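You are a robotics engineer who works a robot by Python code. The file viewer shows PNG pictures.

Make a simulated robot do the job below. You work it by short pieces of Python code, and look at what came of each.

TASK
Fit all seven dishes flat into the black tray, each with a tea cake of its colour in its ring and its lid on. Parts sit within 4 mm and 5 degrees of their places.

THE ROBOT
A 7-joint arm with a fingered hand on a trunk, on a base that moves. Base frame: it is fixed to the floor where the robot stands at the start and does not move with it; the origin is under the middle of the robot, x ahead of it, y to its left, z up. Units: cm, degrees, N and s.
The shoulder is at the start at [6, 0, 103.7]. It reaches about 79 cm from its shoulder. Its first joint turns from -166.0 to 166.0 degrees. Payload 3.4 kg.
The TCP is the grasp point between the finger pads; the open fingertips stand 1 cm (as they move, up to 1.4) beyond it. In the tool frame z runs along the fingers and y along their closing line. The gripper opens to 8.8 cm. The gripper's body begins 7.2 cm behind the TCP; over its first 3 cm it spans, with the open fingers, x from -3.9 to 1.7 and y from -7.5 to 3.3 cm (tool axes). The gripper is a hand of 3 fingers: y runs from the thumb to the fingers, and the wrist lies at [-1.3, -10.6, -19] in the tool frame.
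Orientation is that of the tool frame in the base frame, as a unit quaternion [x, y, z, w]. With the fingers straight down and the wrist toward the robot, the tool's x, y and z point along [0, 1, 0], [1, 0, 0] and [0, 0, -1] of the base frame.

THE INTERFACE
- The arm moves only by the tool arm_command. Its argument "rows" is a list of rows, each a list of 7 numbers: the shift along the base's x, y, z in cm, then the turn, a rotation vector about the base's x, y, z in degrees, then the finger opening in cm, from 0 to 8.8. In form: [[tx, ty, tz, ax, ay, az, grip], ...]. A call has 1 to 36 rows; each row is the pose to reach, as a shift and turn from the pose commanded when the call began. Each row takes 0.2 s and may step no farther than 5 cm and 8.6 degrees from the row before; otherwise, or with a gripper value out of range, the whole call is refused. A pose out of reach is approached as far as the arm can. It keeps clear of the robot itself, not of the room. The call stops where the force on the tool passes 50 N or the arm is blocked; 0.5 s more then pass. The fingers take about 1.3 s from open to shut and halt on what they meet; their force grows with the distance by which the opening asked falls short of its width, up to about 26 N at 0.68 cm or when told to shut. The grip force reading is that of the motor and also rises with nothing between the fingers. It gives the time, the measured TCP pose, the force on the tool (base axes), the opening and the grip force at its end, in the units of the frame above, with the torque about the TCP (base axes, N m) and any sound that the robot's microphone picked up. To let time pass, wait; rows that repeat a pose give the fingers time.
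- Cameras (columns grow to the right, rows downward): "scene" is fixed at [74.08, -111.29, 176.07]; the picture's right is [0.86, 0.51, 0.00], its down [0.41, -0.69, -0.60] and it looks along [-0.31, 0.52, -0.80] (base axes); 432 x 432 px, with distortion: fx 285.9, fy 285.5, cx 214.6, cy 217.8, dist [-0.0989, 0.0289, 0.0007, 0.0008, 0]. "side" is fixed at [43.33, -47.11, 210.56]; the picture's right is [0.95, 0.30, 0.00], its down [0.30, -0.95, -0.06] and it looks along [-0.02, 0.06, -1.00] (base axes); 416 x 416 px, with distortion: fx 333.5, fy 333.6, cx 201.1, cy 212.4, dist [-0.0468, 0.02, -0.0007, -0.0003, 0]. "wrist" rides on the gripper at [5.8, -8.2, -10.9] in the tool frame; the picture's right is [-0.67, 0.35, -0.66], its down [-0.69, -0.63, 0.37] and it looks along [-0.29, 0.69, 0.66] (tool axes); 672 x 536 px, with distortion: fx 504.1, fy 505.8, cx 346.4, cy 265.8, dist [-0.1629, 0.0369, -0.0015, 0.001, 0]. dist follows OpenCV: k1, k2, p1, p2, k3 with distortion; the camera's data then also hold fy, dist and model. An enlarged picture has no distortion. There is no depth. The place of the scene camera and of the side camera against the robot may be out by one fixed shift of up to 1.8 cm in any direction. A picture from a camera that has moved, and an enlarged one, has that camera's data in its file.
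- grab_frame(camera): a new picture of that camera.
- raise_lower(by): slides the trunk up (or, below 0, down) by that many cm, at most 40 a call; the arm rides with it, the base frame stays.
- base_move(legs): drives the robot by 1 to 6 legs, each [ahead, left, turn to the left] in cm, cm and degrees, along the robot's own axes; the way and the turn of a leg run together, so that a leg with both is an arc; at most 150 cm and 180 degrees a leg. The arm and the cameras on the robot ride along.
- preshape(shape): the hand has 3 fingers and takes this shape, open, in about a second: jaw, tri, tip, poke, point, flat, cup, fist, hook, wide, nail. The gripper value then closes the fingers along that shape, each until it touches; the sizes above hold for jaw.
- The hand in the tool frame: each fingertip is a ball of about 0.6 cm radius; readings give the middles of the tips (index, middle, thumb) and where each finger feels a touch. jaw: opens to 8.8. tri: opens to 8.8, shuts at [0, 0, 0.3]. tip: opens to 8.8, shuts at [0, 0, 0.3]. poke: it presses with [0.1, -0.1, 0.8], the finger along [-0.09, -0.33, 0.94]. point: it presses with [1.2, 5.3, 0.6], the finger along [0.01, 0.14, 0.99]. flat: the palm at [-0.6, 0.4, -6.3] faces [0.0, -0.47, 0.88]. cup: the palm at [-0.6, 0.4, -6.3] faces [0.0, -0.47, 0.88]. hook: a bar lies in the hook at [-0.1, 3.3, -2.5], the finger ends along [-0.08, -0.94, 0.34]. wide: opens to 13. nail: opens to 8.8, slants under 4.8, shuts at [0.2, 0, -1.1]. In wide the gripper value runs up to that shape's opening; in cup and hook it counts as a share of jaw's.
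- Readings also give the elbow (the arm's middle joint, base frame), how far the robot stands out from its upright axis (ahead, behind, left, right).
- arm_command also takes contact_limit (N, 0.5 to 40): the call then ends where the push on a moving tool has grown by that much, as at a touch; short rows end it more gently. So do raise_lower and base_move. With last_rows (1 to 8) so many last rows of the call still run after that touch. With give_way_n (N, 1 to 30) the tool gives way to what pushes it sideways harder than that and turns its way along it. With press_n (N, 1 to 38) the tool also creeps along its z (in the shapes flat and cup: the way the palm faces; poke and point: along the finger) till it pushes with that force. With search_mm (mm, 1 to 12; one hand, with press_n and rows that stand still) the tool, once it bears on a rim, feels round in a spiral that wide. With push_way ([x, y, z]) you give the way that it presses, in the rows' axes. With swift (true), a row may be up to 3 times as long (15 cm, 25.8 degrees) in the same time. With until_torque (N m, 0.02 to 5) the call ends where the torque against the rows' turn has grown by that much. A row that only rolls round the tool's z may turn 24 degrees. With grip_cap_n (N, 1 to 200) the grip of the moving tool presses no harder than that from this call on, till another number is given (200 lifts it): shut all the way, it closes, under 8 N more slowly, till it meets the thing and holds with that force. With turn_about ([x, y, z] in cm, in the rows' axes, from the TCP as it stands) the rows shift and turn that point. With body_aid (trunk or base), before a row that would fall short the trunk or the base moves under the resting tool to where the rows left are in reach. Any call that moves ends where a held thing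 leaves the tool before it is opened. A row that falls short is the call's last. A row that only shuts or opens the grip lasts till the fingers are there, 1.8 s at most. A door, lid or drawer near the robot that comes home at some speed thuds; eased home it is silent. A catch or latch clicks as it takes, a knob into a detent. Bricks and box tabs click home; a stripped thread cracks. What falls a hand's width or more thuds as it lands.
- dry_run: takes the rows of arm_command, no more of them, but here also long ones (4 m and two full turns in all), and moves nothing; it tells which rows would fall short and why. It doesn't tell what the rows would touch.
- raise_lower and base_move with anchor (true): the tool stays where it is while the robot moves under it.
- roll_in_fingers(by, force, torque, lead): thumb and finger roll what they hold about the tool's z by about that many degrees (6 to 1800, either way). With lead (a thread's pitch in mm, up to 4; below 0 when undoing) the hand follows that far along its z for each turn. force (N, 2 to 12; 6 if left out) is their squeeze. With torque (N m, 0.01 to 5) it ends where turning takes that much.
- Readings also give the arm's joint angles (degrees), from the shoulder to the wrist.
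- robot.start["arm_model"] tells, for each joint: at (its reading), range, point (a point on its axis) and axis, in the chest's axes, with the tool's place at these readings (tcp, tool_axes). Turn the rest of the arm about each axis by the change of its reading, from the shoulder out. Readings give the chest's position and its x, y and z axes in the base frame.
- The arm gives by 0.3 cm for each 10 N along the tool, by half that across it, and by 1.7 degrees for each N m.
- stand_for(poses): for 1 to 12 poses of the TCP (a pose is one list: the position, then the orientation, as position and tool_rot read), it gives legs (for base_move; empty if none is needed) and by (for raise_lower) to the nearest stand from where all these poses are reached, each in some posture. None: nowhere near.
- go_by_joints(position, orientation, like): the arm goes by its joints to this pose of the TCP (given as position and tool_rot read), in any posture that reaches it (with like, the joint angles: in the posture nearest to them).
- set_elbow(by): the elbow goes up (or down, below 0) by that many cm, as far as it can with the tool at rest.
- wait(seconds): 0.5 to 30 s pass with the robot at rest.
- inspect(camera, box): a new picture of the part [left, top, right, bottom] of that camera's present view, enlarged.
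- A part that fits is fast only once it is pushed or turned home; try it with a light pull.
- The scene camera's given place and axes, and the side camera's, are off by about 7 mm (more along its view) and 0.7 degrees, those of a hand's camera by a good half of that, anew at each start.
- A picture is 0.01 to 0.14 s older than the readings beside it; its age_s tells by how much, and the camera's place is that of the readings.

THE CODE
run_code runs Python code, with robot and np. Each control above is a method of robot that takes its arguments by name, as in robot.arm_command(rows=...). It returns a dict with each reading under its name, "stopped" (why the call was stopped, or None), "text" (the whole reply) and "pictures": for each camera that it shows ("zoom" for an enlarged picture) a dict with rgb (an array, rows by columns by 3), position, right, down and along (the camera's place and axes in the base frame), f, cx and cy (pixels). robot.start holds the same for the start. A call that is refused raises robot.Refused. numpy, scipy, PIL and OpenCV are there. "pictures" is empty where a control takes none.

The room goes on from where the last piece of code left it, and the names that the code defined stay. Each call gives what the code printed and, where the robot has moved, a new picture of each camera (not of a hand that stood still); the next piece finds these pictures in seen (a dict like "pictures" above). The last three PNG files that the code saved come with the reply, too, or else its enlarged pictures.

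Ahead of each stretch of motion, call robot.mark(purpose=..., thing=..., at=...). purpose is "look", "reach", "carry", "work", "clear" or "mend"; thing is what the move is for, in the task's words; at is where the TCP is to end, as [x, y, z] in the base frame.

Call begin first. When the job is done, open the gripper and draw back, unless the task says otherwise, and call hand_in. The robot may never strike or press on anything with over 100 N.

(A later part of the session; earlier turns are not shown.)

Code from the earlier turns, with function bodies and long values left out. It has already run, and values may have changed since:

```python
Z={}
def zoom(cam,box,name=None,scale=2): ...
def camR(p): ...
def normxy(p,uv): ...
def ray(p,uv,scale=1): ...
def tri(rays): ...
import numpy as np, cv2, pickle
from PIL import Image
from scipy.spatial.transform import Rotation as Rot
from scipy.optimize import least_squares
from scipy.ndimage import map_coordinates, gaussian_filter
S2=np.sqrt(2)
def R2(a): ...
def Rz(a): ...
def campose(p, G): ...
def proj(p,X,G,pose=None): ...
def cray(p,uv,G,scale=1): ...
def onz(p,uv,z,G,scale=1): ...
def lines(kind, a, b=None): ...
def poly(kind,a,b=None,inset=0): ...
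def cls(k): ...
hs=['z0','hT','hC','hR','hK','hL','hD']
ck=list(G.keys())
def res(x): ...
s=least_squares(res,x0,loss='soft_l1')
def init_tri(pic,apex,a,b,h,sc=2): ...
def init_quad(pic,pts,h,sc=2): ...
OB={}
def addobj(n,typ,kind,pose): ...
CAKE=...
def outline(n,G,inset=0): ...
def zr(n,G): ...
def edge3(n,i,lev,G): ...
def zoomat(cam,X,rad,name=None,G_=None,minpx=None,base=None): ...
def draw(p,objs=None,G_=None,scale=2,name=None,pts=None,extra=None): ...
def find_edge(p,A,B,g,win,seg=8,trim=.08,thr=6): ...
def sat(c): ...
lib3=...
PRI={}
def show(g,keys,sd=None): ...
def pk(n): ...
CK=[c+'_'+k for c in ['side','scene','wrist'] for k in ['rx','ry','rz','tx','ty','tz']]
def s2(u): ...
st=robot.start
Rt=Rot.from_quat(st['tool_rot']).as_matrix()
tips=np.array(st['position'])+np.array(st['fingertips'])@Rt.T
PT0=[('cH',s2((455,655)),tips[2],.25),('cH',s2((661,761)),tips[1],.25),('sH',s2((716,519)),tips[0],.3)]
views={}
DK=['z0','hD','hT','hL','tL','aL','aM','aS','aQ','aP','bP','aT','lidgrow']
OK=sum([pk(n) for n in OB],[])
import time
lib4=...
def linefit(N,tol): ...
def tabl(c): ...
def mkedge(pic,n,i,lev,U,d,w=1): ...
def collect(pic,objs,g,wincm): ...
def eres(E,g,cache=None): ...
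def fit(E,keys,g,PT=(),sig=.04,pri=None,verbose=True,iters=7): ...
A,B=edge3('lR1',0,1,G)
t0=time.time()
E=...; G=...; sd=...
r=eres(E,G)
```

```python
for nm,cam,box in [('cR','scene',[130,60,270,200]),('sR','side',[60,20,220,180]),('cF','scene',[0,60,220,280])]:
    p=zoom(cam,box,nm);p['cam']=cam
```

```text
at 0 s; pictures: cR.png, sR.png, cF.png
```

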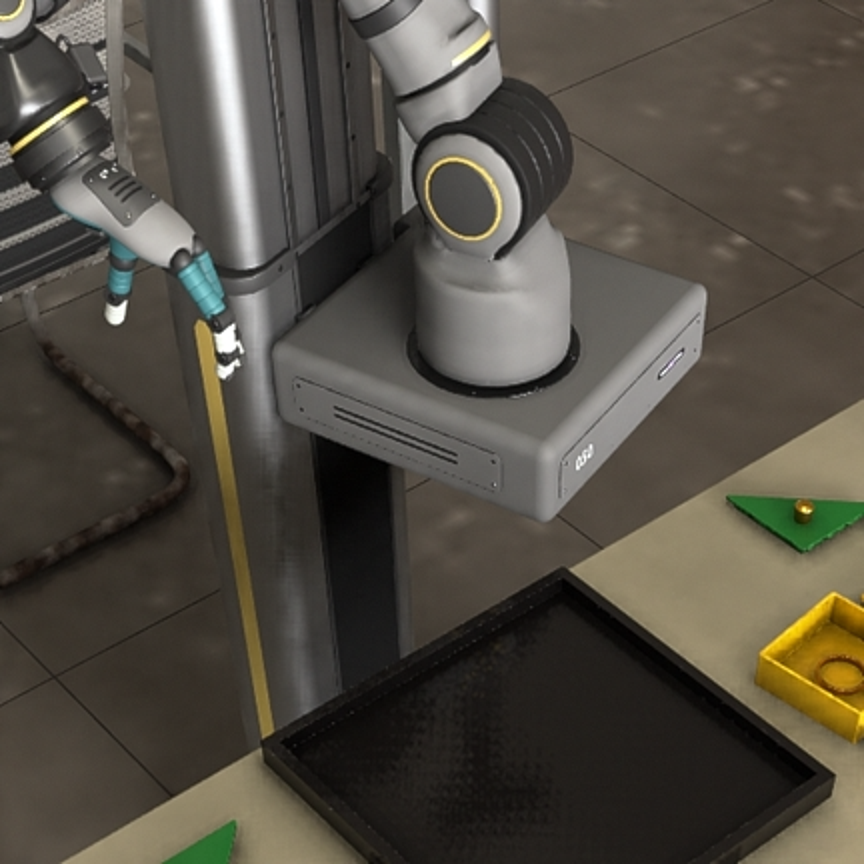

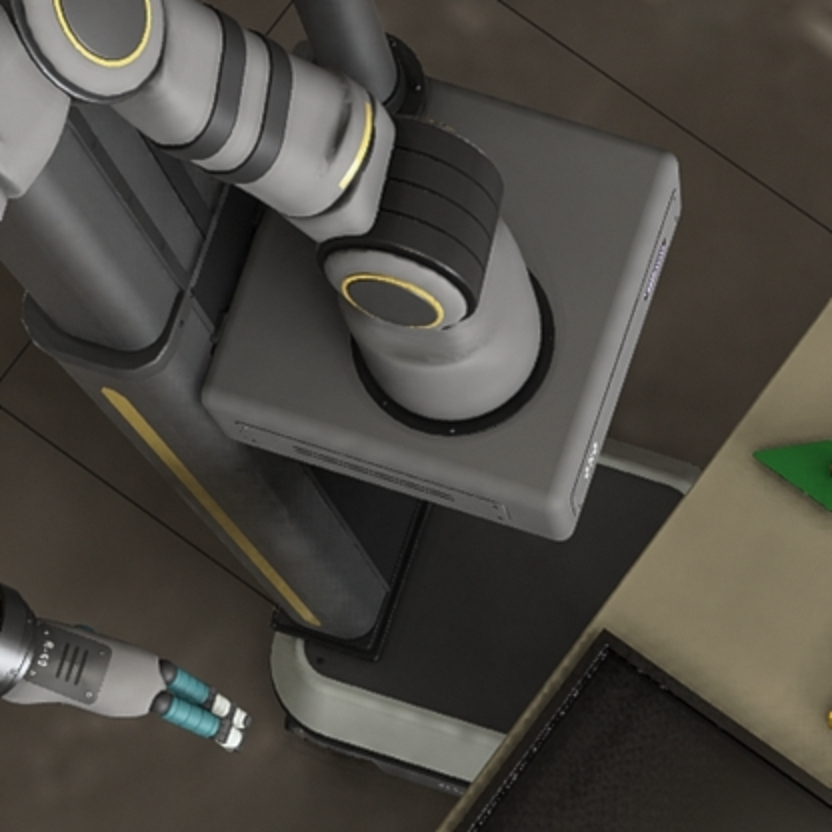

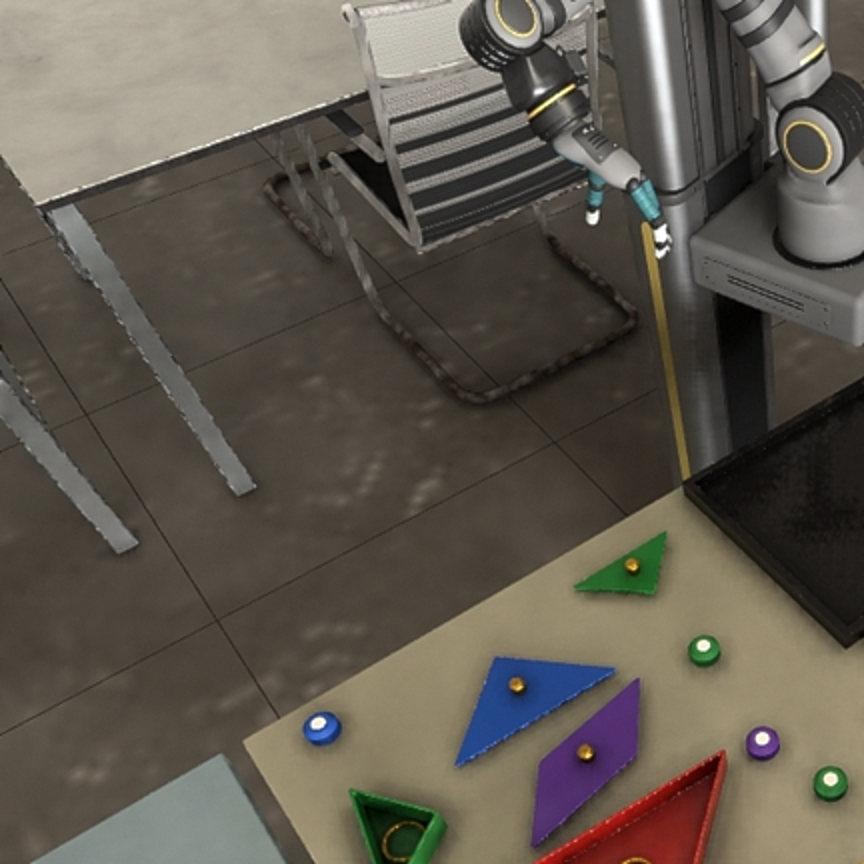

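```python
lib5=r'''
def find_edge(p,A,B,g,win,seg=8,trim=.08,thr=4,crit=None,off=2.5):
    img=p.get('_f')
    if img is None: img=p['_f']=gaussian_filter(p['rgb'].astype(np.float32),(.6,.6,0))
    H,W=img.shape[:2];pose=campose(p,g);R,o=pose
    if min((A-o)@R[2],(B-o)@R[2])<2:return []
    Y=(np.array([A,B])-o)@R.T
    if p.get('dist') is not None and (np.abs(Y[:,:2]/Y[:,2:])>1.5).any():return []
    ts=np.linspace(trim,1-trim,200);UU=proj(p,A+ts[:,None]*(B-A),g,pose)
    m=(UU[:,0]>3)&(UU[:,1]>3)&(UU[:,0]<W-4)&(UU[:,1]<H-4)
    if m.sum()<8:return []
    ts=ts[m];L=np.linalg.norm(UU[m][0]-UU[m][-1]);n=int(min(max(L/seg,1),20));out=[]
    k=int(off*4);ss=np.arange(-int(win*4)-k-1,int(win*4)+k+2)*.25
    for t in ts[0]+(ts[-1]-ts[0])*(np.arange(n)+.5)/n:
        u0,u1=proj(p,np.array([A+t*(B-A),A+(t+.01)*(B-A)]),g,pose);d=(u1-u0)/np.linalg.norm(u1-u0);nn=np.array([-d[1],d[0]])
        Q=u0+ss[:,None,None]*nn+np.linspace(-seg/2,seg/2,7)[None,:,None]*d
        if Q[...,0].min()<1 or Q[...,1].min()<1 or Q[...,0].max()>W-2 or Q[...,1].max()>H-2:continue
        pr=cv2.remap(img,Q[...,0].astype(np.float32),Q[...,1].astype(np.float32),cv2.INTER_LINEAR).mean(1)
        gr=np.zeros(len(ss));gr[3:-3]=np.linalg.norm(pr[6:]-pr[:-6],axis=1)/1.5
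        c=[j for j in range(k,len(ss)-k) if gr[j]>=gr[j-1] and gr[j]>gr[j+1] and gr[j]>thr and (crit is None or crit(pr[j-k],pr[j+k]))]
        if not c:continue
        j=max(c,key=lambda j:gr[j]);w=np.clip(gr[j-4:j+5]-.7*gr[j],0,None);s=(w*ss[j-4:j+5]).sum()/w.sum()
        out.append((u0+s*nn,pr[j-k],pr[j+k]))
    return out
def tabl(c):
    if c.mean()<36:return False
    r,g_,b=c/c.mean();return .93<r<1.28 and .9<g_<1.14 and .66<b<1.02
HUE=dict(R=0,G=130,B=222,Y=45,P=270)
def hue(c):
    return (np.degrees(np.arctan2(np.sqrt(3)*(c[1]-c[2]),2*c[0]-c[1]-c[2])))%360
def iscol(c,k,smin=.22):
    return abs((hue(c)-HUE[k]+180)%360-180)<(16 if k=='Y' else 32) and sat(c)>(.5 if k=='Y' else smin)
def collect(pic,objs,g,wincm,inner=True,bottom=True):
    p=Z[pic];R,o=campose(p,g);E=[]
    for n in objs:
        V=outline(n,g);typ=OB[n][0];k=n[1]
        for i in range(len(V)):
            A,B=edge3(n,i,1,g);e=B-A;nn=np.array([e[1],-e[0],0]);nn/=np.linalg.norm(nn);v=o-(A+B)/2;front=v@nn>0
            todo=[]
            if typ=='tray':
                todo.append((0 if front else 1,.6 if front else 1,lambda a,b:tabl(b) and b.mean()>1.6*a.mean()))
            else:
                cr=lambda a,b:iscol(a,k) and not iscol(b,k,.3) and (tabl(b) or sat(b)<.3)
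                if typ=='lid':todo.append((1,1/(1+abs(v@nn/v[2])*4) if front else 1,cr))
                else:
                    if not front:todo.append((1,1,cr))
                    elif bottom:todo.append((0,.6,cr))
                    if inner:todo.append((3,.8,lambda a,b:iscol(b,k) and b.mean()>1.15*a.mean()))
            for lev,w,cr in todo:
                A,B=edge3(n,i,lev,g);d=abs(((A+B)/2-o)@R[2]);win=max(1.5,wincm*p['f']/d)
                U=[f[0] for f in find_edge(p,A,B,g,win,crit=cr)]
                if len(U)>=4:
                    e=mkedge(pic,n,i,lev,U,d,w)
                    if len(e['U'])>=4:E.append(e)
    return E
'''
open('lib5.py','w').write(lib5);exec(lib5)
G['wD']=.3;DK.append('wD');G['dP_x']+=.1;G['dP_y']+=.2
for w in [.25,.12]:
    E=sum([collect(p,o,G,w) for p,o in views.items()],[])
    G,sd=fit(E,CK+DK+OK,G,PT0)
show(G,CK,sd);show(G,DK,sd);show(G,OK)
draw(Z['si_dP'],name='o1',scale=2,pts=[u for e in E if e['pic']=='si_dP' for u in e['U']])
nh=np.array([np.cos(np.radians(G['tray_a'])),np.sin(np.radians(G['tray_a']))]);th=np.array([-nh[1],nh[0]])
def nt(X):return np.array([X[:2]@nh,X[:2]@th])
for nm,a,b in [('chest FR top',(545,435),(562,512)),('chest FR bot',(543,521),(566,540)),('chest FL top',(703,287),(671,160))]:
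    print(nm,tri([cray(Z['cR'],a,G,2),cray(Z['sR'],b,G,2)]))
for u in [(503,72),(90,632),(765,262),(362,826)]:
    X=onz(Z['s0'],u,G['z0'],G,2);print('table',X,nt(X))
for u in [(635,322),(480,400),(245,490)]:
    X=onz(Z['cF'],u,1,G,2);print('floor things',X,nt(X))
X=onz(Z['cF'],(222,755),78,G,2);print('blue table',X,nt(X))
for u in [(660,595),(500,820),(590,560)]:
    for z in [80,105]:
        X=onz(Z['s0'],u,z,G,2);print('sign',X,nt(X))
```

```text
edges 174 med|r| 0.014 p90 0.046 pts [-0.2 -1.  -0.6 -1.3 -1.7 -1.5]
edges 171 med|r| 0.013 p90 0.035 pts [-0.1 -1.1 -0.6 -1.4 -1.7 -1.5]
side_rx -0.24(0.09); side_ry 0.21(0.09); side_rz -0.14(0.21); side_tx -0.03(0.35); side_ty 0.60(0.32); side_tz 1.55(0.72); scene_rx 0.98(0.05); scene_ry -0.30(0.13); scene_rz 0.56(0.17); scene_tx 0.39(0.44); scene_ty 0.67(0.37); scene_tz 2.34(0.82); wrist_rx 0.26(0.14); wrist_ry 0.12(0.09); wrist_rz 0.01(0.14); wrist_tx 0.17(0.26); wrist_ty -0.06(0.16); wrist_tz -1.14(0.18)
z0 79.82(0.33); hD 3.12(0.04); hT 2.55(0.04); hL 0.79(0.03); aL 5.76(0.04); aM 4.04(0.03); aS 2.85(0.02); aQ 4.90(0.04); aP 3.43(0.03); bP 4.89(0.04); aT 15.07(0.11); lidgrow -0.04(0.01); wD 0.29(0.01)
dR1_x 56.28; dR1_y 16.82; dR1_a -184.29; dR2_x 38.42; dR2_y -87.21; dR2_a -113.44; dB_x 52.91; dB_y -94.38; dB_a -105.60; dG1_x 78.94; dG1_y 0.98; dG1_a -226.99; dG2_x 17.34; dG2_y -95.49; dG2_a -29.18; dY_x 46.76; dY_y -13.86; dY_a -11.49; dP_x 59.22; dP_y -13.76; dP_a -114.23; lG1_x 36.19; lG1_y 1.40; lG1_a -153.36; lG2_x 15.73; lG2_y -57.73; lG2_a -107.79; lB_x 15.39; lB_y -76.83; lB_a 69.55; lY_x 50.12; lY_y -1.38; lY_a -13.18; lP_x 26.57; lP_y -79.40; lP_a -99.61; lR1_x 74.75; lR1_y -28.10; lR1_a 71.29; lR2_x 65.53; lR2_y -55.43; lR2_a 74.62; tray_x 32.22; tray_y -35.10; tray_a -18.32
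chest FR top (array([ 18.2 , -11.02,  90.02]), [np.float64(0.34185802553825856), np.float64(0.34185802553825534)])
chest FR bot (array([17.36, -9.96, 80.39]), [np.float64(0.1204652885741358), np.float64(0.12046528857413054)])
chest FL top (array([17.53, 17.63, 87.57]), [np.float64(0.018422055273374822), np.float64(0.01842205527336908)])
table [38.23 35.01 79.82] [25.29 45.25]
table [ -5.05 -96.06  79.82] [ 25.39 -92.78]
table [99.61 13.16 79.82] [90.43 43.81]
table [  56.05 -114.68   79.82] [ 89.25 -91.25]
floor things [-84.78  53.42   1.  ] [-97.27  24.06]
floor things [-98.53  10.3    1.  ] [-96.78 -21.19]
floor things [-122.98  -39.34    1.  ] [-104.38  -76.  ]
blue table [ -7.36 -97.79  78.  ] [ 23.75 -95.15]
sign [ 97.47 -56.03  80.  ] [110.14 -22.56]
sign [ 87.  -54.4 105. ] [ 99.69 -24.3 ]
sign [  80.62 -105.64   80.  ] [109.74 -74.95]
sign [ 73.41 -94.39 105.  ] [ 99.36 -66.53]
sign [ 82.6  -53.65  80.  ] [ 95.27 -24.97]
sign [ 75.01 -52.48 105.  ] [ 87.7  -26.24]
at 0 s; pictures: o1.png
```

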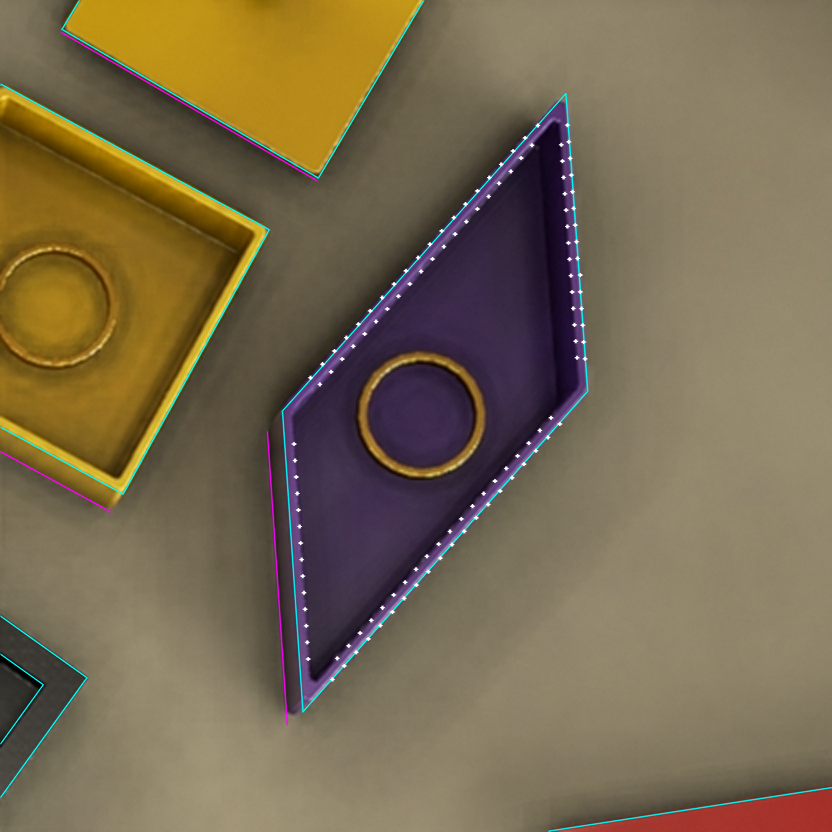

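```python
lib6=r'''
def Rtool(psi):
    c,s_=np.cos(np.radians(psi)),np.sin(np.radians(psi));return np.array([[-s_,c,0],[c,s_,0],[0,0,-1.]])
def wrap(a):return (a+180)%360-180
AM=robot.start['arm_model'];AP=np.array(AM['point']);AA=np.array(AM['axis']);AA=AA/np.linalg.norm(AA,axis=1)[:,None];AQ=np.array(AM['at']);AR=np.array(AM['range'])
def fk(q):
    R=np.eye(3);t=np.zeros(3);ax=[];pt=[]
    for i in range(7):
        ax.append(R@AA[i]);pt.append(R@AP[i]+t)
        a=np.radians(q[i]-AQ[i]);k=AA[i];K=np.array([[0,-k[2],k[1]],[k[2],0,-k[0]],[-k[1],k[0],0]]);Ri=np.eye(3)+np.sin(a)*K+(1-np.cos(a))*K@K
        t=t+R@(AP[i]-Ri@AP[i]);R=R@Ri
    return R@np.array(AM['tcp'])+t,R@np.array(AM['tool_axes']).T,np.array(ax),np.array(pt)
'''
open('lib6.py','w').write(lib6);exec(lib6)
p0=np.array(st['position'])
def dry(seq):
    rows=[list(np.array(p)-p0)+[0,0,wrap(a),3] for p,a in seq]
    return robot.dry_run(rows=rows)
for d,az,phi in [(45,-20,0),(62,-20,0),(65,-20,0),(68,-20,0),(35,-60,0),(30,-60,0),(45,-20,90),(45,-20,-90),(40,-20,150),(40,-20,-150)]:
    X=[6+d*np.cos(np.radians(az)),d*np.sin(np.radians(az)),75]
    r=dry([([40,-25,92],0),(X[:2]+[85],az+phi),(X,az+phi)])
    print(d,az,phi,r['text'])
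print(r.keys())
```

```text
45 -20 0 every row is in reach
fingertips at the last pose, as now bent (base frame): [[53.1, -16.7, 74.8], [52.7, -18.0, 74.7], [43.6, -13.7, 74.9]]
62 -20 0 every row is in reach
fingertips at the last pose, as now bent (base frame): [[69.1, -22.5, 74.8], [68.7, -23.8, 74.7], [59.6, -19.6, 74.9]]
65 -20 0 every row is in reach
fingertips at the last pose, as now bent (base frame): [[71.9, -23.5, 74.8], [71.5, -24.8, 74.7], [62.4, -20.6, 74.9]]
68 -20 0 would fall short: row 3 (row 3: the arm is stretched; short by 2.9 cm and 0.0 degrees; the last pose is in reach with the trunk moved by -5.0 cm; with body_aid the robot looks for a place from which the rows are in reach)
fingertips at the last pose, as now bent (base frame): [[74.7, -24.5, 74.8], [74.3, -25.9, 74.7], [65.2, -21.6, 74.9]]
35 -60 0 every row is in reach
fingertips at the last pose, as now bent (base frame): [[26.4, -34.4, 74.8], [25.3, -35.1, 74.7], [21.0, -26.0, 74.9]]
30 -60 0 would fall short: row 2, 3 (row 2: joint 4 at its end (1 is at the shoulder); short by 6.5 cm and 19.0 degrees; the last pose is in reach with the trunk moved by 5.0 cm; with body_aid the robot looks for a place from which the rows are in reach)
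fingertips at the last pose, as now bent (base frame): [[23.9, -30.0, 74.8], [22.8, -30.8, 74.7], [18.5, -21.7, 74.9]]
45 -20 90 every row is in reach
fingertips at the last pose, as now bent (base frame): [[49.5, -10.7, 74.8], [50.9, -11.1, 74.7], [46.6, -20.1, 74.9]]
45 -20 -90 every row is in reach
fingertips at the last pose, as now bent (base frame): [[47.1, -20.2, 74.8], [45.8, -19.8, 74.7], [50.0, -10.7, 74.9]]
40 -20 150 every row is in reach
fingertips at the last pose, as now bent (base frame): [[40.1, -10.3, 74.8], [41.1, -9.3, 74.7], [46.8, -17.6, 74.9]]
40 -20 -150 every row is in reach
fingertips at the last pose, as now bent (base frame): [[38.9, -15.1, 74.8], [38.6, -13.7, 74.7], [48.6, -12.9, 74.9]]
dict_keys(['stopped', 'text', 'every row is in reach', 'fingertips at the last pose, as now bent (base frame)', 'pictures'])
at 0 s; pictures: scene, wrist, side
```

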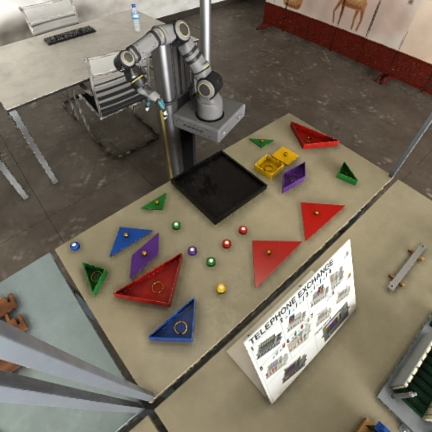

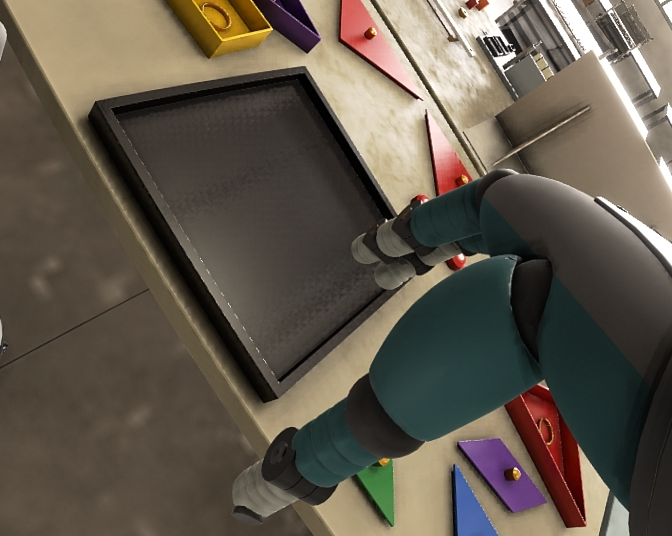

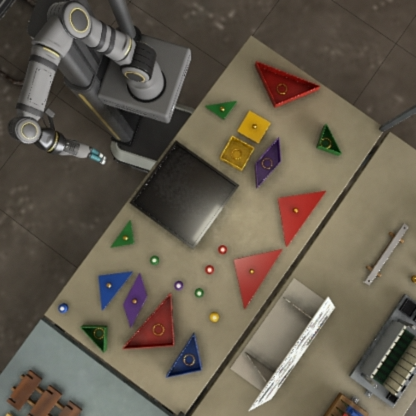

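```python
LAY=dict(L1=(-2+2*(S2-1),0,-90),L2=(0,2-2*(S2-1),180),M=(2-(2-S2),-2+(2-S2),-135),S1=(2-(S2-1),1,90),Q=(1,0,45),S2=(0,-1+(S2-1),0),P=(-.5,-1.5,0))
def slot(name,k,u=7.0,shift=(0,0),g=None):
    g=g or G;x,y,a=LAY[name];A=g['tray_a']+90*k
    c=np.array([g['tray_x'],g['tray_y']])+R2(A)@(np.array([x,y])*u+shift);return np.r_[c,a+A]
# cakes from white dots
def dot(p,X,g):
    u=proj(p,X,g)[0];im=p['rgb'].astype(float);d=np.linalg.norm(X-p['position']);r=int(1.3*p['f']/d)
    x0,y0=int(u[0])-r,int(u[1])-r;s_=im[y0:y0+2*r+1,x0:x0+2*r+1].min(2);m=(s_>.7*s_.max()).astype(np.uint8)
    n,lab,stt,cen=cv2.connectedComponentsWithStats(m);j=1+np.argmax(stt[1:,4]);return cen[j]+[x0,y0]
G['hC']=1.9
for k in CAKE:
    X=np.array([G[k+'_x']-.7,G[k+'_y']+.3,G['z0']+1.9]);rs=[]
    for cam in ['side','scene']:
        p=zoomat(cam,X,5,cam[:2]+'_'+k);p['dot']=dot(p,X,G);rs.append(cray(p,p['dot'],G))
    X,e=tri(rs);G[k+'_x'],G[k+'_y']=X[:2];print(k,X,X[2]-G['z0'],np.array(e),nt(X))
def feas(sh,X,psi):
    v=X-sh;az=np.degrees(np.arctan2(v[1],v[0]));w=X+Rtool(psi)[:2,:2]@[-1.3,-10.6]-sh;d=np.linalg.norm(w)
    phi=wrap(psi-np.degrees(np.arctan2(w[1],w[0])))
    m=min(d-24,54-d,(155-abs(phi))/4,np.linalg.norm(v)-24)
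    return m,phi
def edgeopts(n,pose_t,normals,k):
    kind=OB[n][1];sym={'Q':[0,90,180,270],'P':[0,180]}.get(kind,[0]);an,dd=lines(kind,G['a'+kind],G.get('b'+kind));V=poly(kind,G['a'+kind],G.get('b'+kind),.15);out=[]
    for s_ in sym:
        at=pose_t[2]+s_
        for i,a in enumerate(an):
            if not any(abs(wrap(a+at-G['tray_a']-90*k-q))<1 for q in normals):continue
            mid=(V[i]+V[(i+1)%len(V)])/2
            for inside in ['fingers','thumb']:
                pl=a+(180 if inside=='fingers' else 0)
                out.append((i,inside,s_,np.array([G[n+'_x'],G[n+'_y']])+R2(G[n+'_a'])@mid,pl+G[n+'_a'],pose_t[:2]+R2(at)@mid,pl+at))
    return out
JOBS=[[('dR2','L2',[-135,-45]),('dG2','S1',[-135])],[('dR1','L1',[-45]),('dY','Q',[-135,-45]),('dG1','S2',[-90]),('dP','P',[-45])],[('dB','M',[0,-90])]]
for k in range(4):
    print('k',k)
    for grp in JOBS:
        opts=[edgeopts(n,slot(sl,k),nm,k) for n,sl,nm in grp];best=None
        for n_ in range(6,25,2):
            for t_ in range(-80,30,3):
                sh=nh*n_+th*t_;ch=[]
                for op in opts:
                    b=None
                    for i,ins,s_,Xa,pa,Xb,pb in op:
                        ma,fa=feas(sh,Xa,pa);mb,fb=feas(sh,Xb,pb);m=min(ma,mb)
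                        sc_=min(m,2)*100-abs(fa-fb)*.3-(abs(fa)+abs(fb))*.1
                        if b is None or sc_>b[0]:b=(sc_,round(m,1),i,ins,s_,round(fa),round(fb))
                    ch.append(b)
                tot=sum(c[0] for c in ch)-n_*2
                if best is None or tot>best[0]:best=(tot,n_,t_,ch)
        print('  sh',best[1:3],[(g_[0],)+tuple(map(str,c[1:])) for g_,c in zip(grp,best[3])])
```

```text
kR1 [ 52.57 -50.91  81.7 ] 1.8773164432722922 [0. 0.] [ 65.9  -31.81]
kR2 [ 50.13 -59.68  81.68] 1.8606075037151726 [0. 0.] [ 66.35 -40.9 ]
kP [ 40.72 -68.93  81.66] 1.8427183300187409 [0.01 0.01] [ 60.32 -52.64]
kG1 [ 29.   -62.65  81.71] 1.8902952983874428 [0.01 0.01] [ 47.22 -50.36]
kG2 [ 48.98 -69.27  81.64] 1.8207872162778642 [0.02 0.02] [ 68.27 -50.36]
kY [ 57.23 -76.2   81.68] 1.853995553303534 [0.02 0.02] [ 78.28 -54.36]
kB [  1.08 -90.75  81.64] 1.8205051205388543 [0.02 0.02] [ 29.55 -85.81]
k 0
  sh (12, -53) [('dR2', '2.4', '2', 'thumb', '0', '62', '-102'), ('dG2', '9.5', '2', 'fingers', '0', '-13', '8')]
  sh (20, 22) [('dR1', '-0.4', '1', 'thumb', '0', '-156', '37'), ('dY', '5.9', '1', 'thumb', '270', '51', '16'), ('dG1', '1.9', '0', 'thumb', '0', '66', '-26'), ('dP', '2.2', '3', 'thumb', '180', '66', '27')]
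  sh (24, -77) [('dB', '3.7', '2', 'thumb', '0', '48', '-65')]
k 1
  sh (10, -53) [('dR2', '2.1', '2', 'thumb', '0', '61', '-12'), ('dG2', '4.4', '2', 'fingers', '0', '-15', '92')]
  sh (22, 1) [('dR1', '1.4', '1', 'fingers', '0', '7', '-100'), ('dY', '2.7', '2', 'thumb', '180', '107', '99'), ('dG1', '1.1', '0', 'thumb', '0', '42', '58'), ('dP', '8.0', '3', 'thumb', '180', '33', '96')]
  sh (22, -59) [('dB', '2.3', '1', 'thumb', '0', '-28', '-61')]
k 2
  sh (6, -74) [('dR2', '3.2', '1', 'thumb', '0', '-54', '0'), ('dG2', '2.2', '2', 'thumb', '0', '146', '-19')]
  sh (14, 16) [('dR1', '0.1', '1', 'fingers', '0', '47', '0'), ('dY', '2.4', '3', 'fingers', '90', '49', '28'), ('dG1', '-4.0', '0', 'thumb', '0', '59', '146'), ('dP', '3.3', '1', 'fingers', '0', '72', '9')]
  sh (22, -59) [('dB', '2.3', '1', 'thumb', '0', '-28', '19')]
k 3
  sh (12, -44) [('dR2', '2.2', '1', 'thumb', '0', '-20', '110'), ('dG2', '6.1', '2', 'fingers', '0', '-3', '-79')]
  sh (20, 22) [('dR1', '-0.4', '1', 'thumb', '0', '-156', '-81'), ('dY', '3.2', '3', 'fingers', '0', '67', '32'), ('dG1', '1.9', '0', 'thumb', '0', '66', '-120'), ('dP', '4.3', '1', 'thumb', '0', '-123', '-69')]
  sh (22, -59) [('dB', '2.3', '1', 'thumb', '0', '-28', '119')]
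at 0 s; pictures: 083_zoom.png, 084_zoom.png, 085_zoom.png
```

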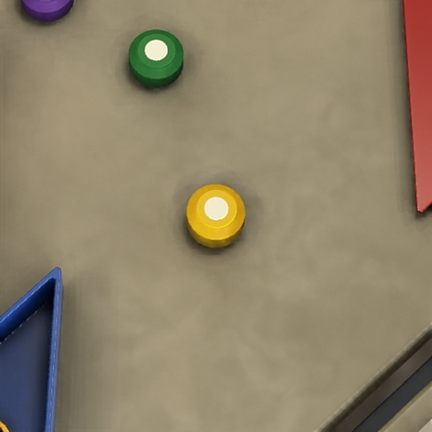

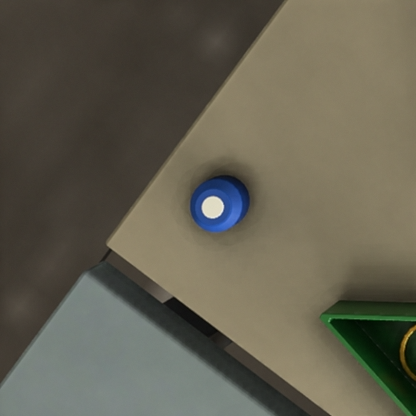

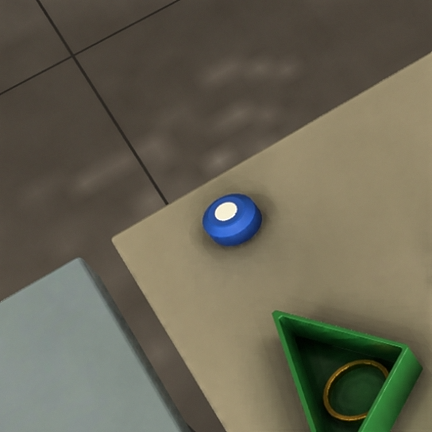

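```python
def bestfor(sh,op):
    b=None
    for i,ins,s_,Xa,pa,Xb,pb in op:
        ma,fa=feas(sh,Xa,pa);mb,fb=feas(sh,Xb,pb);m=min(ma,mb)
        sc_=min(m,2)*100-abs(fa-fb)*.3-(abs(fa)+abs(fb))*.1
        if b is None or sc_>b[0]:b=(sc_,round(m,1),i,ins,s_,round(fa),round(fb))
    return b
for k in range(4):
    print('k',k)
    for sl,nm in [('L2',[-135,-45]),('L1',[45,-45])]:
        print('  start',sl,list(map(str,bestfor(np.array([6,0.]),edgeopts('dR1',slot(sl,k),nm,k))[1:])))
    for grp in [[('dR2','L1',[-45]),('dG2','S1',[-135])],[('dR2','L2',[-45]),('dG2','S1',[-135])],[('dY','Q',[-135,-45]),('dG1','S2',[-90]),('dP','P',[-45])]]:
        opts=[edgeopts(n,slot(sl,k),nm,k) for n,sl,nm in grp];best=None
        for n_ in range(6,25,2):
            for t_ in range(-80,30,3):
                ch=[bestfor(nh*n_+th*t_,op) for op in opts];tot=sum(c[0] for c in ch)-n_*2
                if best is None or tot>best[0]:best=(tot,n_,t_,ch)
        print('  sh',best[1:3],[g_[:2]+tuple(map(str,c[1:])) for g_,c in zip(grp,best[3])])
```

```text
k 0
  start L2 ['10.3', '1', 'fingers', '0', '28', '95']
  start L1 ['0.1', '2', 'thumb', '0', '-74', '95']
  sh (6, -59) [('dR2', 'L1', '2.1', '1', 'thumb', '0', '-38', '-105'), ('dG2', 'S1', '3.6', '2', 'fingers', '0', '-27', '7')]
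  sh (12, -53) [('dR2', 'L2', '2.4', '2', 'thumb', '0', '62', '-102'), ('dG2', 'S1', '9.5', '2', 'fingers', '0', '-13', '8')]
  sh (20, 16) [('dY', 'Q', '4.3', '1', 'thumb', '270', '42', '12'), ('dG1', 'S2', '2.0', '0', 'thumb', '0', '59', '-30'), ('dP', 'P', '7.9', '3', 'thumb', '180', '58', '24')]
k 1
  start L2 ['0.1', '2', 'thumb', '0', '-74', '95']
  start L1 ['-0.7', '1', 'fingers', '0', '28', '-109']
  sh (8, -53) [('dR2', 'L1', '2.4', '1', 'thumb', '0', '-31', '22'), ('dG2', 'S1', '2.9', '2', 'fingers', '0', '-17', '94')]
  sh (10, -53) [('dR2', 'L2', '2.1', '2', 'thumb', '0', '61', '-12'), ('dG2', 'S1', '4.4', '2', 'fingers', '0', '-15', '92')]
  sh (20, 16) [('dY', 'Q', '4.3', '1', 'thumb', '180', '42', '15'), ('dG1', 'S2', '2.0', '0', 'thumb', '0', '59', '66'), ('dP', 'P', '2.8', '3', 'thumb', '180', '58', '105')]
k 2
  start L2 ['-0.7', '1', 'fingers', '0', '28', '-109']
  start L1 ['12.5', '1', 'fingers', '0', '28', '-26']
  sh (24, -53) [('dR2', 'L1', '9.4', '1', 'thumb', '0', '-22', '93'), ('dG2', 'S1', '-0.4', '2', 'fingers', '0', '6', '157')]
  sh (8, -74) [('dR2', 'L2', '2.8', '2', 'thumb', '0', '37', '88'), ('dG2', 'S1', '1.9', '2', 'thumb', '0', '147', '-22')]
  sh (20, 19) [('dY', 'Q', '5.3', '2', 'thumb', '90', '134', '121'), ('dG1', 'S2', '0.4', '0', 'thumb', '0', '62', '154'), ('dP', 'P', '3.0', '1', 'fingers', '0', '80', '23')]
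k 3
  start L2 ['12.5', '1', 'fingers', '0', '28', '-26']
  start L1 ['10.3', '1', 'fingers', '0', '28', '95']
  sh (24, -53) [('dR2', 'L1', '-0.3', '1', 'thumb', '0', '-22', '156'), ('dG2', 'S1', '2.1', '2', 'fingers', '0', '6', '-108')]
  sh (20, -53) [('dR2', 'L2', '0.9', '2', 'fingers', '0', '-137', '11'), ('dG2', 'S1', '4.2', '2', 'fingers', '0', '-1', '-102')]
  sh (20, 19) [('dY', 'Q', '3.3', '0', 'thumb', '0', '-59', '-74'), ('dG1', 'S2', '2.0', '0', 'thumb', '0', '62', '-122'), ('dP', 'P', '5.1', '1', 'thumb', '0', '-126', '-71')]
at 0 s; pictures: none, as the robot has not moved
```

```python
lib7=r'''
LOG=[]
def upd(r):
    global ST
    ST={k:v for k,v in r.items() if k not in('pictures',)};LOG.append(ST);return r
def cur(): return np.array(ST['position'],float),Rot.from_quat(ST['tool_rot'])
def shoulder():
    return np.array(ST['chest position'])+np.array(ST['chest axes']).T@[6.13,0,0]
def psi_of(R):
    M=R.as_matrix() if isinstance(R,Rot) else R;return np.degrees(np.arctan2(M[1,1],M[0,1]))
def brief(r=None):
    r=r or ST;R=Rot.from_quat(r['tool_rot'])
    print('t',r['t'],'pos',r['position'],'psi %.2f'%psi_of(R),'zaxis',np.round(np.degrees(R.as_matrix()[:2,2]),1),'F',r['force'],'T',r['ft_torque'],'grip',r['grip_width'],r['grasp_force'],'stop',r['stopped'])
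    print('  q',r['joint angles'],'tips',r['fingertips'],'chest',r['chest position'])
    known={'stopped','text','t','position','tool_rot','force','ft_torque','grip_width','grasp_force','shape','fingertips','joint angles','elbow','trunk travel left (down, up)','robot x, y, heading','stands out','chest position','chest axes','pictures'}
    ex={k:v for k,v in r.items() if k not in known}
    if ex:print('  ',ex)
def tiltof(R):
    # R = tilt * Rtool(psi)
    return (R*Rot.from_matrix(Rtool(psi_of(R))).inv()).as_rotvec(degrees=True)
def path(wps,grip0,v=4.2,w=7.5,acc=1.3,start=None,vend=None,rnd=2.5):
    """wps: list of dict(p=,psi=(unwrapped turn taken the short way unless dpsi),tilt=,grip=,arc=,v=). rounded corners, eased ends"""
    p0,R0=start or cur();sh=shoulder()[:2]
    a=np.r_[p0,psi_of(R0),tiltof(R0),grip0,v];pts=[a];
    for wp in wps:
        b=a.copy();b[:3]=wp['p']
        if 'dpsi' in wp:b[3]=a[3]+wp['dpsi']
        elif 'psi' in wp:b[3]=a[3]+wrap(wp['psi']-a[3])
        if 'tilt' in wp:b[4:7]=wp['tilt']
        if 'grip' in wp:b[7]=wp['grip']
        b[8]=wp.get('v',v);a=a.copy();a[8]=b[8]
        n=max(2,int(max(np.linalg.norm(b[:3]-a[:3]),abs(b[3]-a[3])*.5,np.linalg.norm(b[4:7]-a[4:7])*.5,.2)/.1))
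        T=np.linspace(0,1,n+1)[1:,None];Q=a+T*(b-a)
        if wp.get('arc'):
            # the wrist swings round the shoulder
            off=lambda ps:np.stack([1.3*np.sin(np.radians(ps))-10.6*np.cos(np.radians(ps)),-1.3*np.cos(np.radians(ps))-10.6*np.sin(np.radians(ps))],-1)
            Wq=Q[:,:2]+off(Q[:,3])-sh;d=np.linalg.norm(Wq,axis=1)
            va=a[:2]+off(a[3])-sh;vb=b[:2]+off(b[3])-sh;aa=np.arctan2(va[1],va[0]);ab=aa+np.radians(wrap(np.degrees(np.arctan2(vb[1],vb[0])-aa)))
            rr=np.linalg.norm(va)+T[:,0]*(np.linalg.norm(vb)-np.linalg.norm(va));an=aa+T[:,0]*(ab-aa)
            Pq=sh+np.c_[rr*np.cos(an),rr*np.sin(an)]-off(Q[:,3]);Q[:,:2]+=float(wp['arc'])*(Pq-Q[:,:2])
        pts+=list(Q);a=b
    Q=np.array(pts);Q[0,8]=Q[1,8]
    m=int(rnd/.1)
    if m>1 and len(wps)>1:
        C=np.vstack([np.zeros(8),np.cumsum(Q[:,:8],0)]);i=np.arange(len(Q));h=np.minimum(m,np.minimum(i,len(Q)-1-i)//2)
        Q[:,:8]=(C[i+h+1]-C[i-h])/(2*h+1)[:,None]
    D=np.diff(Q,axis=0);ds=np.maximum(np.maximum(np.linalg.norm(D[:,:3],axis=1),np.hypot(D[:,3],np.linalg.norm(D[:,4:7],axis=1))*v/w),1e-3)
    vm=Q[:,8].copy();vm[0]=min(vm[0],.3);vm[-1]=min(vm[-1],.2)
    for i in range(1,len(Q)):vm[i]=min(vm[i],np.sqrt(vm[i-1]**2+2*acc*ds[i-1]))
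    for i in range(len(Q)-2,-1,-1):vm[i]=min(vm[i],np.sqrt(vm[i+1]**2+2*acc*ds[i]))
    tt=np.r_[0,np.cumsum(ds/((vm[1:]+vm[:-1])/2))];n=max(1,int(np.ceil(tt[-1])));ts=np.linspace(0,tt[-1],n+1)[1:]
    S=np.stack([np.interp(ts,tt,Q[:,c]) for c in range(8)],1)
    return [(s_[:3],Rot.from_rotvec(s_[4:7],degrees=True)*Rot.from_matrix(Rtool(s_[3])),float(s_[7])) for s_ in S]
def rows_of(poses,base=None):
    p0,R0=base or cur()
    return [[round(float(x),3) for x in np.r_[p-p0,(R*R0.inv()).as_rotvec(degrees=True),np.clip(g_,0,8.8)]] for p,R,g_ in poses]
GRIP=8.8
def run(poses,check=True,**kw):
    global GRIP
    base=cur();r=None
    if check:
        idx=sorted(set(np.linspace(0,len(poses)-1,min(len(poses),36)).round().astype(int)))
        d=robot.dry_run(rows=rows_of([poses[i] for i in idx]))
        if 'every row is in reach' not in d['text']:raise RuntimeError(d['text'])
    for i in range(0,len(poses),36):
        ch=poses[i:i+36];r=upd(robot.arm_command(rows=rows_of(ch,base),**kw));GRIP=ch[-1][2];base=ch[-1][:2]
        if r['stopped']:break
    return r
def move(wps,v=4.2,w=7.5,acc=1.3,rnd=2.5,check=True,**kw):
    r=run(path(wps,GRIP,v=v,w=w,acc=acc,rnd=rnd),check,**kw);brief();return r
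def setgrip(g_,n=1,**kw):
    global GRIP
    r=upd(robot.arm_command(rows=[[0,0,0,0,0,0,g_]]*n,**kw));GRIP=g_;brief();return r
def mark(purpose,thing,at): robot.mark(purpose=purpose,thing=thing,at=[round(float(x),2) for x in at])
def wpic(name,box=None):
    if box is None:p=dict(robot.grab_frame(camera='wrist')['pictures']['wrist'])
    else:p=dict(robot.inspect(camera='wrist',box=[int(b) for b in box])['pictures']['zoom'])
    p['cam']='wrist';Z[name]=p;return p
def tipsw():
    p,R=cur();return p+R.apply(np.array(ST['fingertips']))
def wallpt(n,i,along=0,g=None,pose=None):
    """point on the middle of wall i, 'along' cm from the foot of the centre; and the outward normal's angle"""
    g=g or G;kind=OB[n][1];an,dd=lines(kind,g['a'+kind],g.get('b'+kind));x,y,a=pose if pose is not None else [g[k] for k in pk(n)]
    return np.array([x,y])+R2(a+an[i])@[dd[i]-.15,along],a+an[i]
'''
open('lib7.py','w').write(lib7);exec(lib7)
upd(robot.start)
# edge 1 runs from the acute corner to the apex; the weight's foot lies 1 cm towards the acute corner
X,an=wallpt('dR1',1,-1.0);print(X,an, outline('dR1',G))
zt=G['z0']+G['hD']
mark('reach','large red dish',np.r_[X,zt-1.1])
r=move([dict(p=np.r_[X,zt+7],psi=an+180,tilt=[0,0,0],grip=3.0,arc=1)])
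```

```text
[51.38 13.93] -139.2881210125041 [[70.57 21.53]
 [42.85 23.61]
 [55.67  8.71]]
t 5.5 pos [51.27, 14.15, 89.9] psi 40.71 zaxis [-0.  -0.1] F [0.0, -0.4, -0.3] T [0.0, -0.02, -0.01] grip 3.01 0.0 stop None
  q [-145.9, -31.7, -128.6, 108.8, -13.2, 18.5, -23.7] tips [[0.53, 2.11, 0.34], [-0.92, 2.05, 0.39], [-0.06, -2.17, 0.25]] chest [0.02, -0.03, 103.64]
   {"joints allow a turn about the tool's z of": [10.0, -100.0]}
at 6 s; pictures: scene, wrist, side
```

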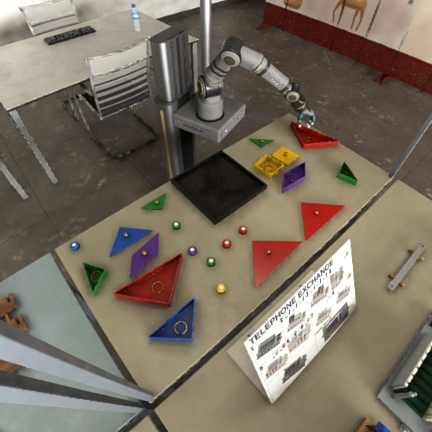

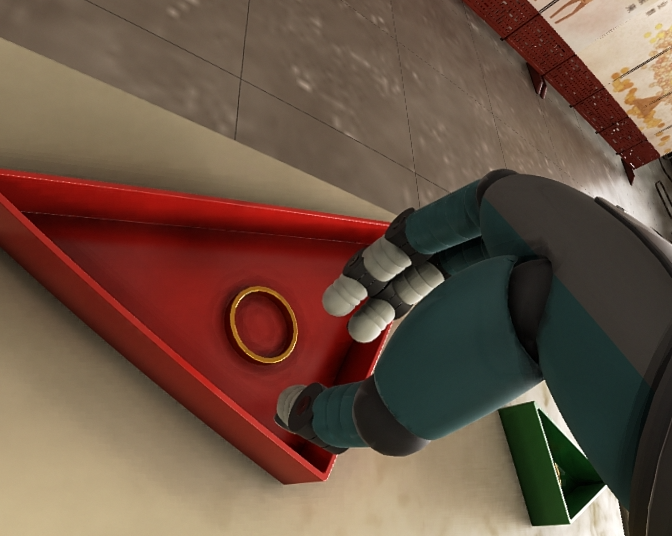

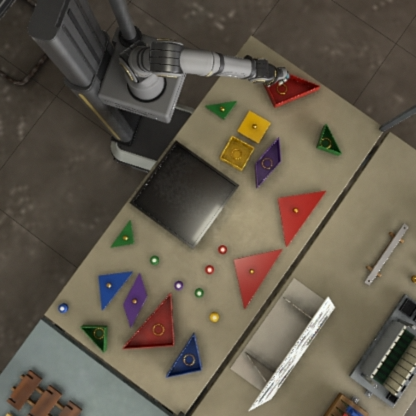

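```python
p=wpic('w10');print(p['position'],cur()[0]+cur()[1].apply([5.8,-8.2,-10.9]))
draw(p,name='o1',scale=2)
T10=tipsw();print(T10)
for cam in ['scene','side']:
    q=zoomat(cam,cur()[0]+[0,0,2],6,cam[:2]+'_h10');draw(q,[],name='o_'+cam,pts=proj(q,T10,G))
```

```text
[ 41.36  13.13 100.85] [ 41.28  13.22 100.81]
[[52.52 15.93 89.56]
 [53.42 14.79 89.51]
 [49.66 12.69 89.65]]
at 6 s; pictures: o1.png, o_scene.png, o_side.png
```

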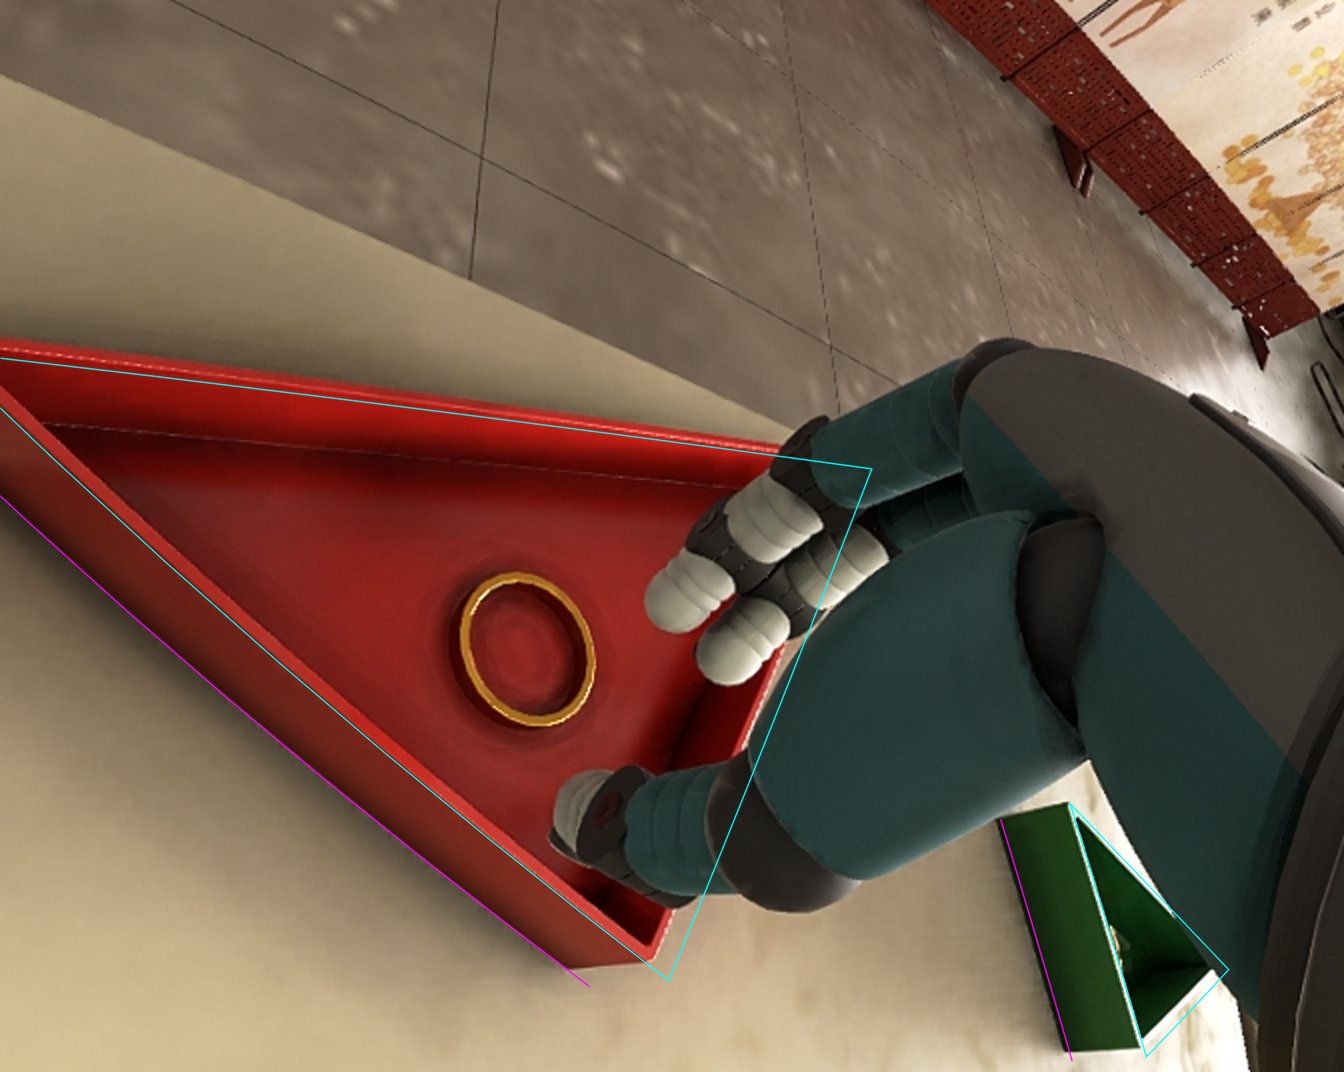

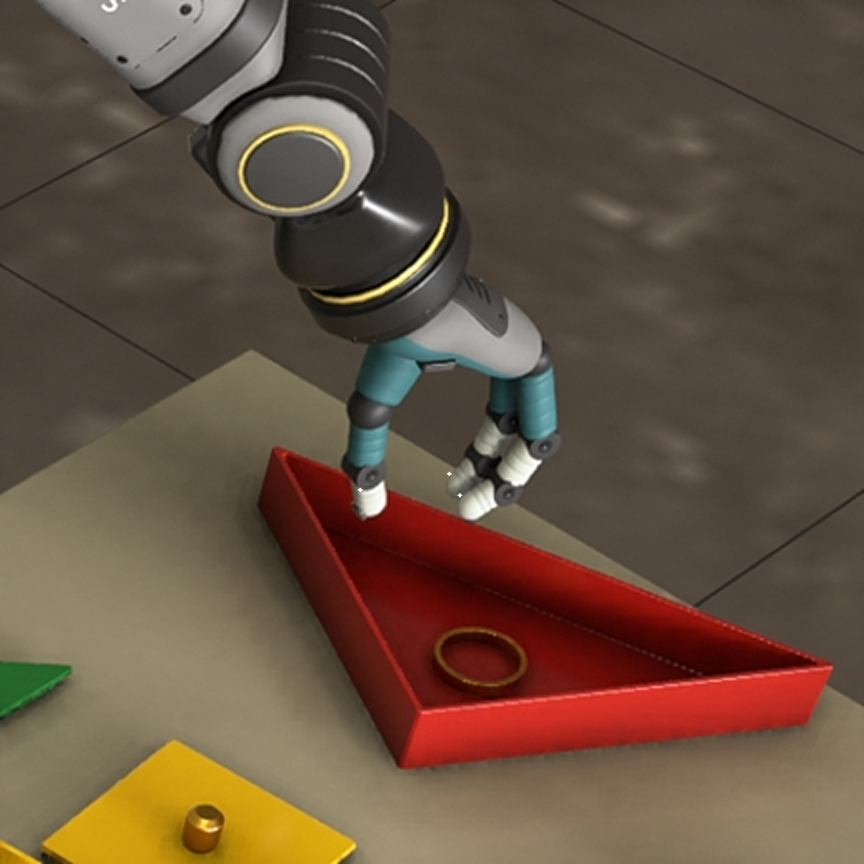

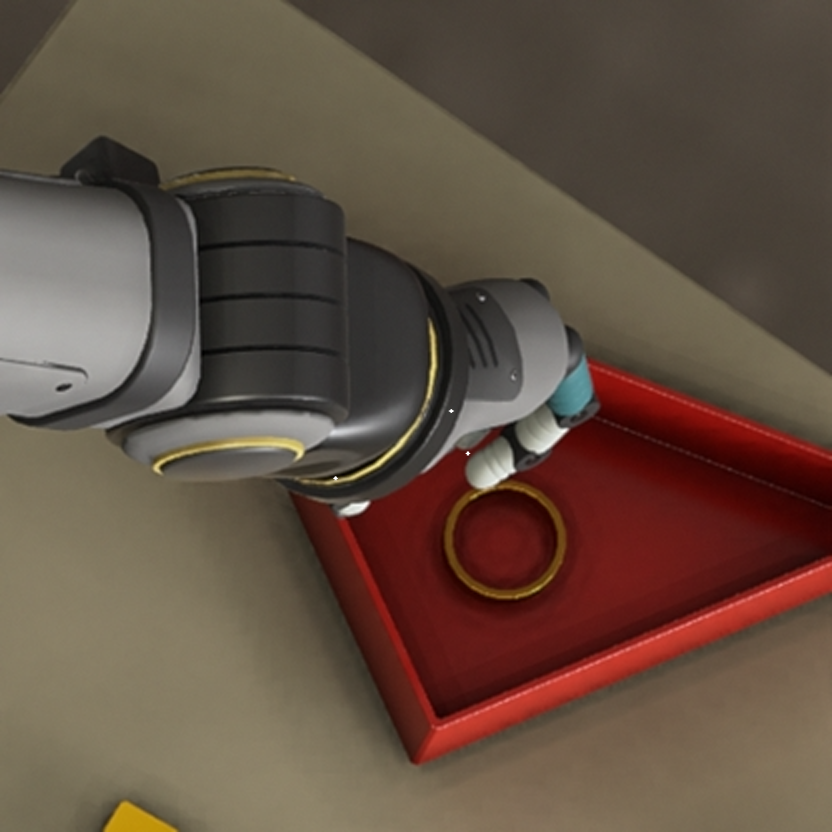

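```python
p=wpic('w10t',[250,250,450,460]);draw(p,[],name='o1',scale=1,pts=proj(p,T10,G))
G0=dict(G);G0.update({k:0 for k in CK[12:]})
im=draw(p,[],scale=2,pts=proj(p,T10,G0))
for T in T10:
    u=(proj(p,T,G0)[0]+.5)*2-.5;d=(T-p['position'])@p['along'];cv2.circle(im,tuple(int(x) for x in u),int(2*.6*p['f']/d),(255,255,0),1)
Image.fromarray(im).save('o1.png')
im=draw(Z['w0'],[],scale=2,pts=proj(Z['w0'],tips,G0))
for T in tips:
    u=(proj(Z['w0'],T,G0)[0]+.5)*2-.5;d=(T-Z['w0']['position'])@Z['w0']['along'];cv2.circle(im,tuple(int(x) for x in u),int(2*.6*504/d),(255,255,0),1)
Image.fromarray(im).save('o2.png')
```

```text
at 6 s; pictures: o1.png, o2.png
```

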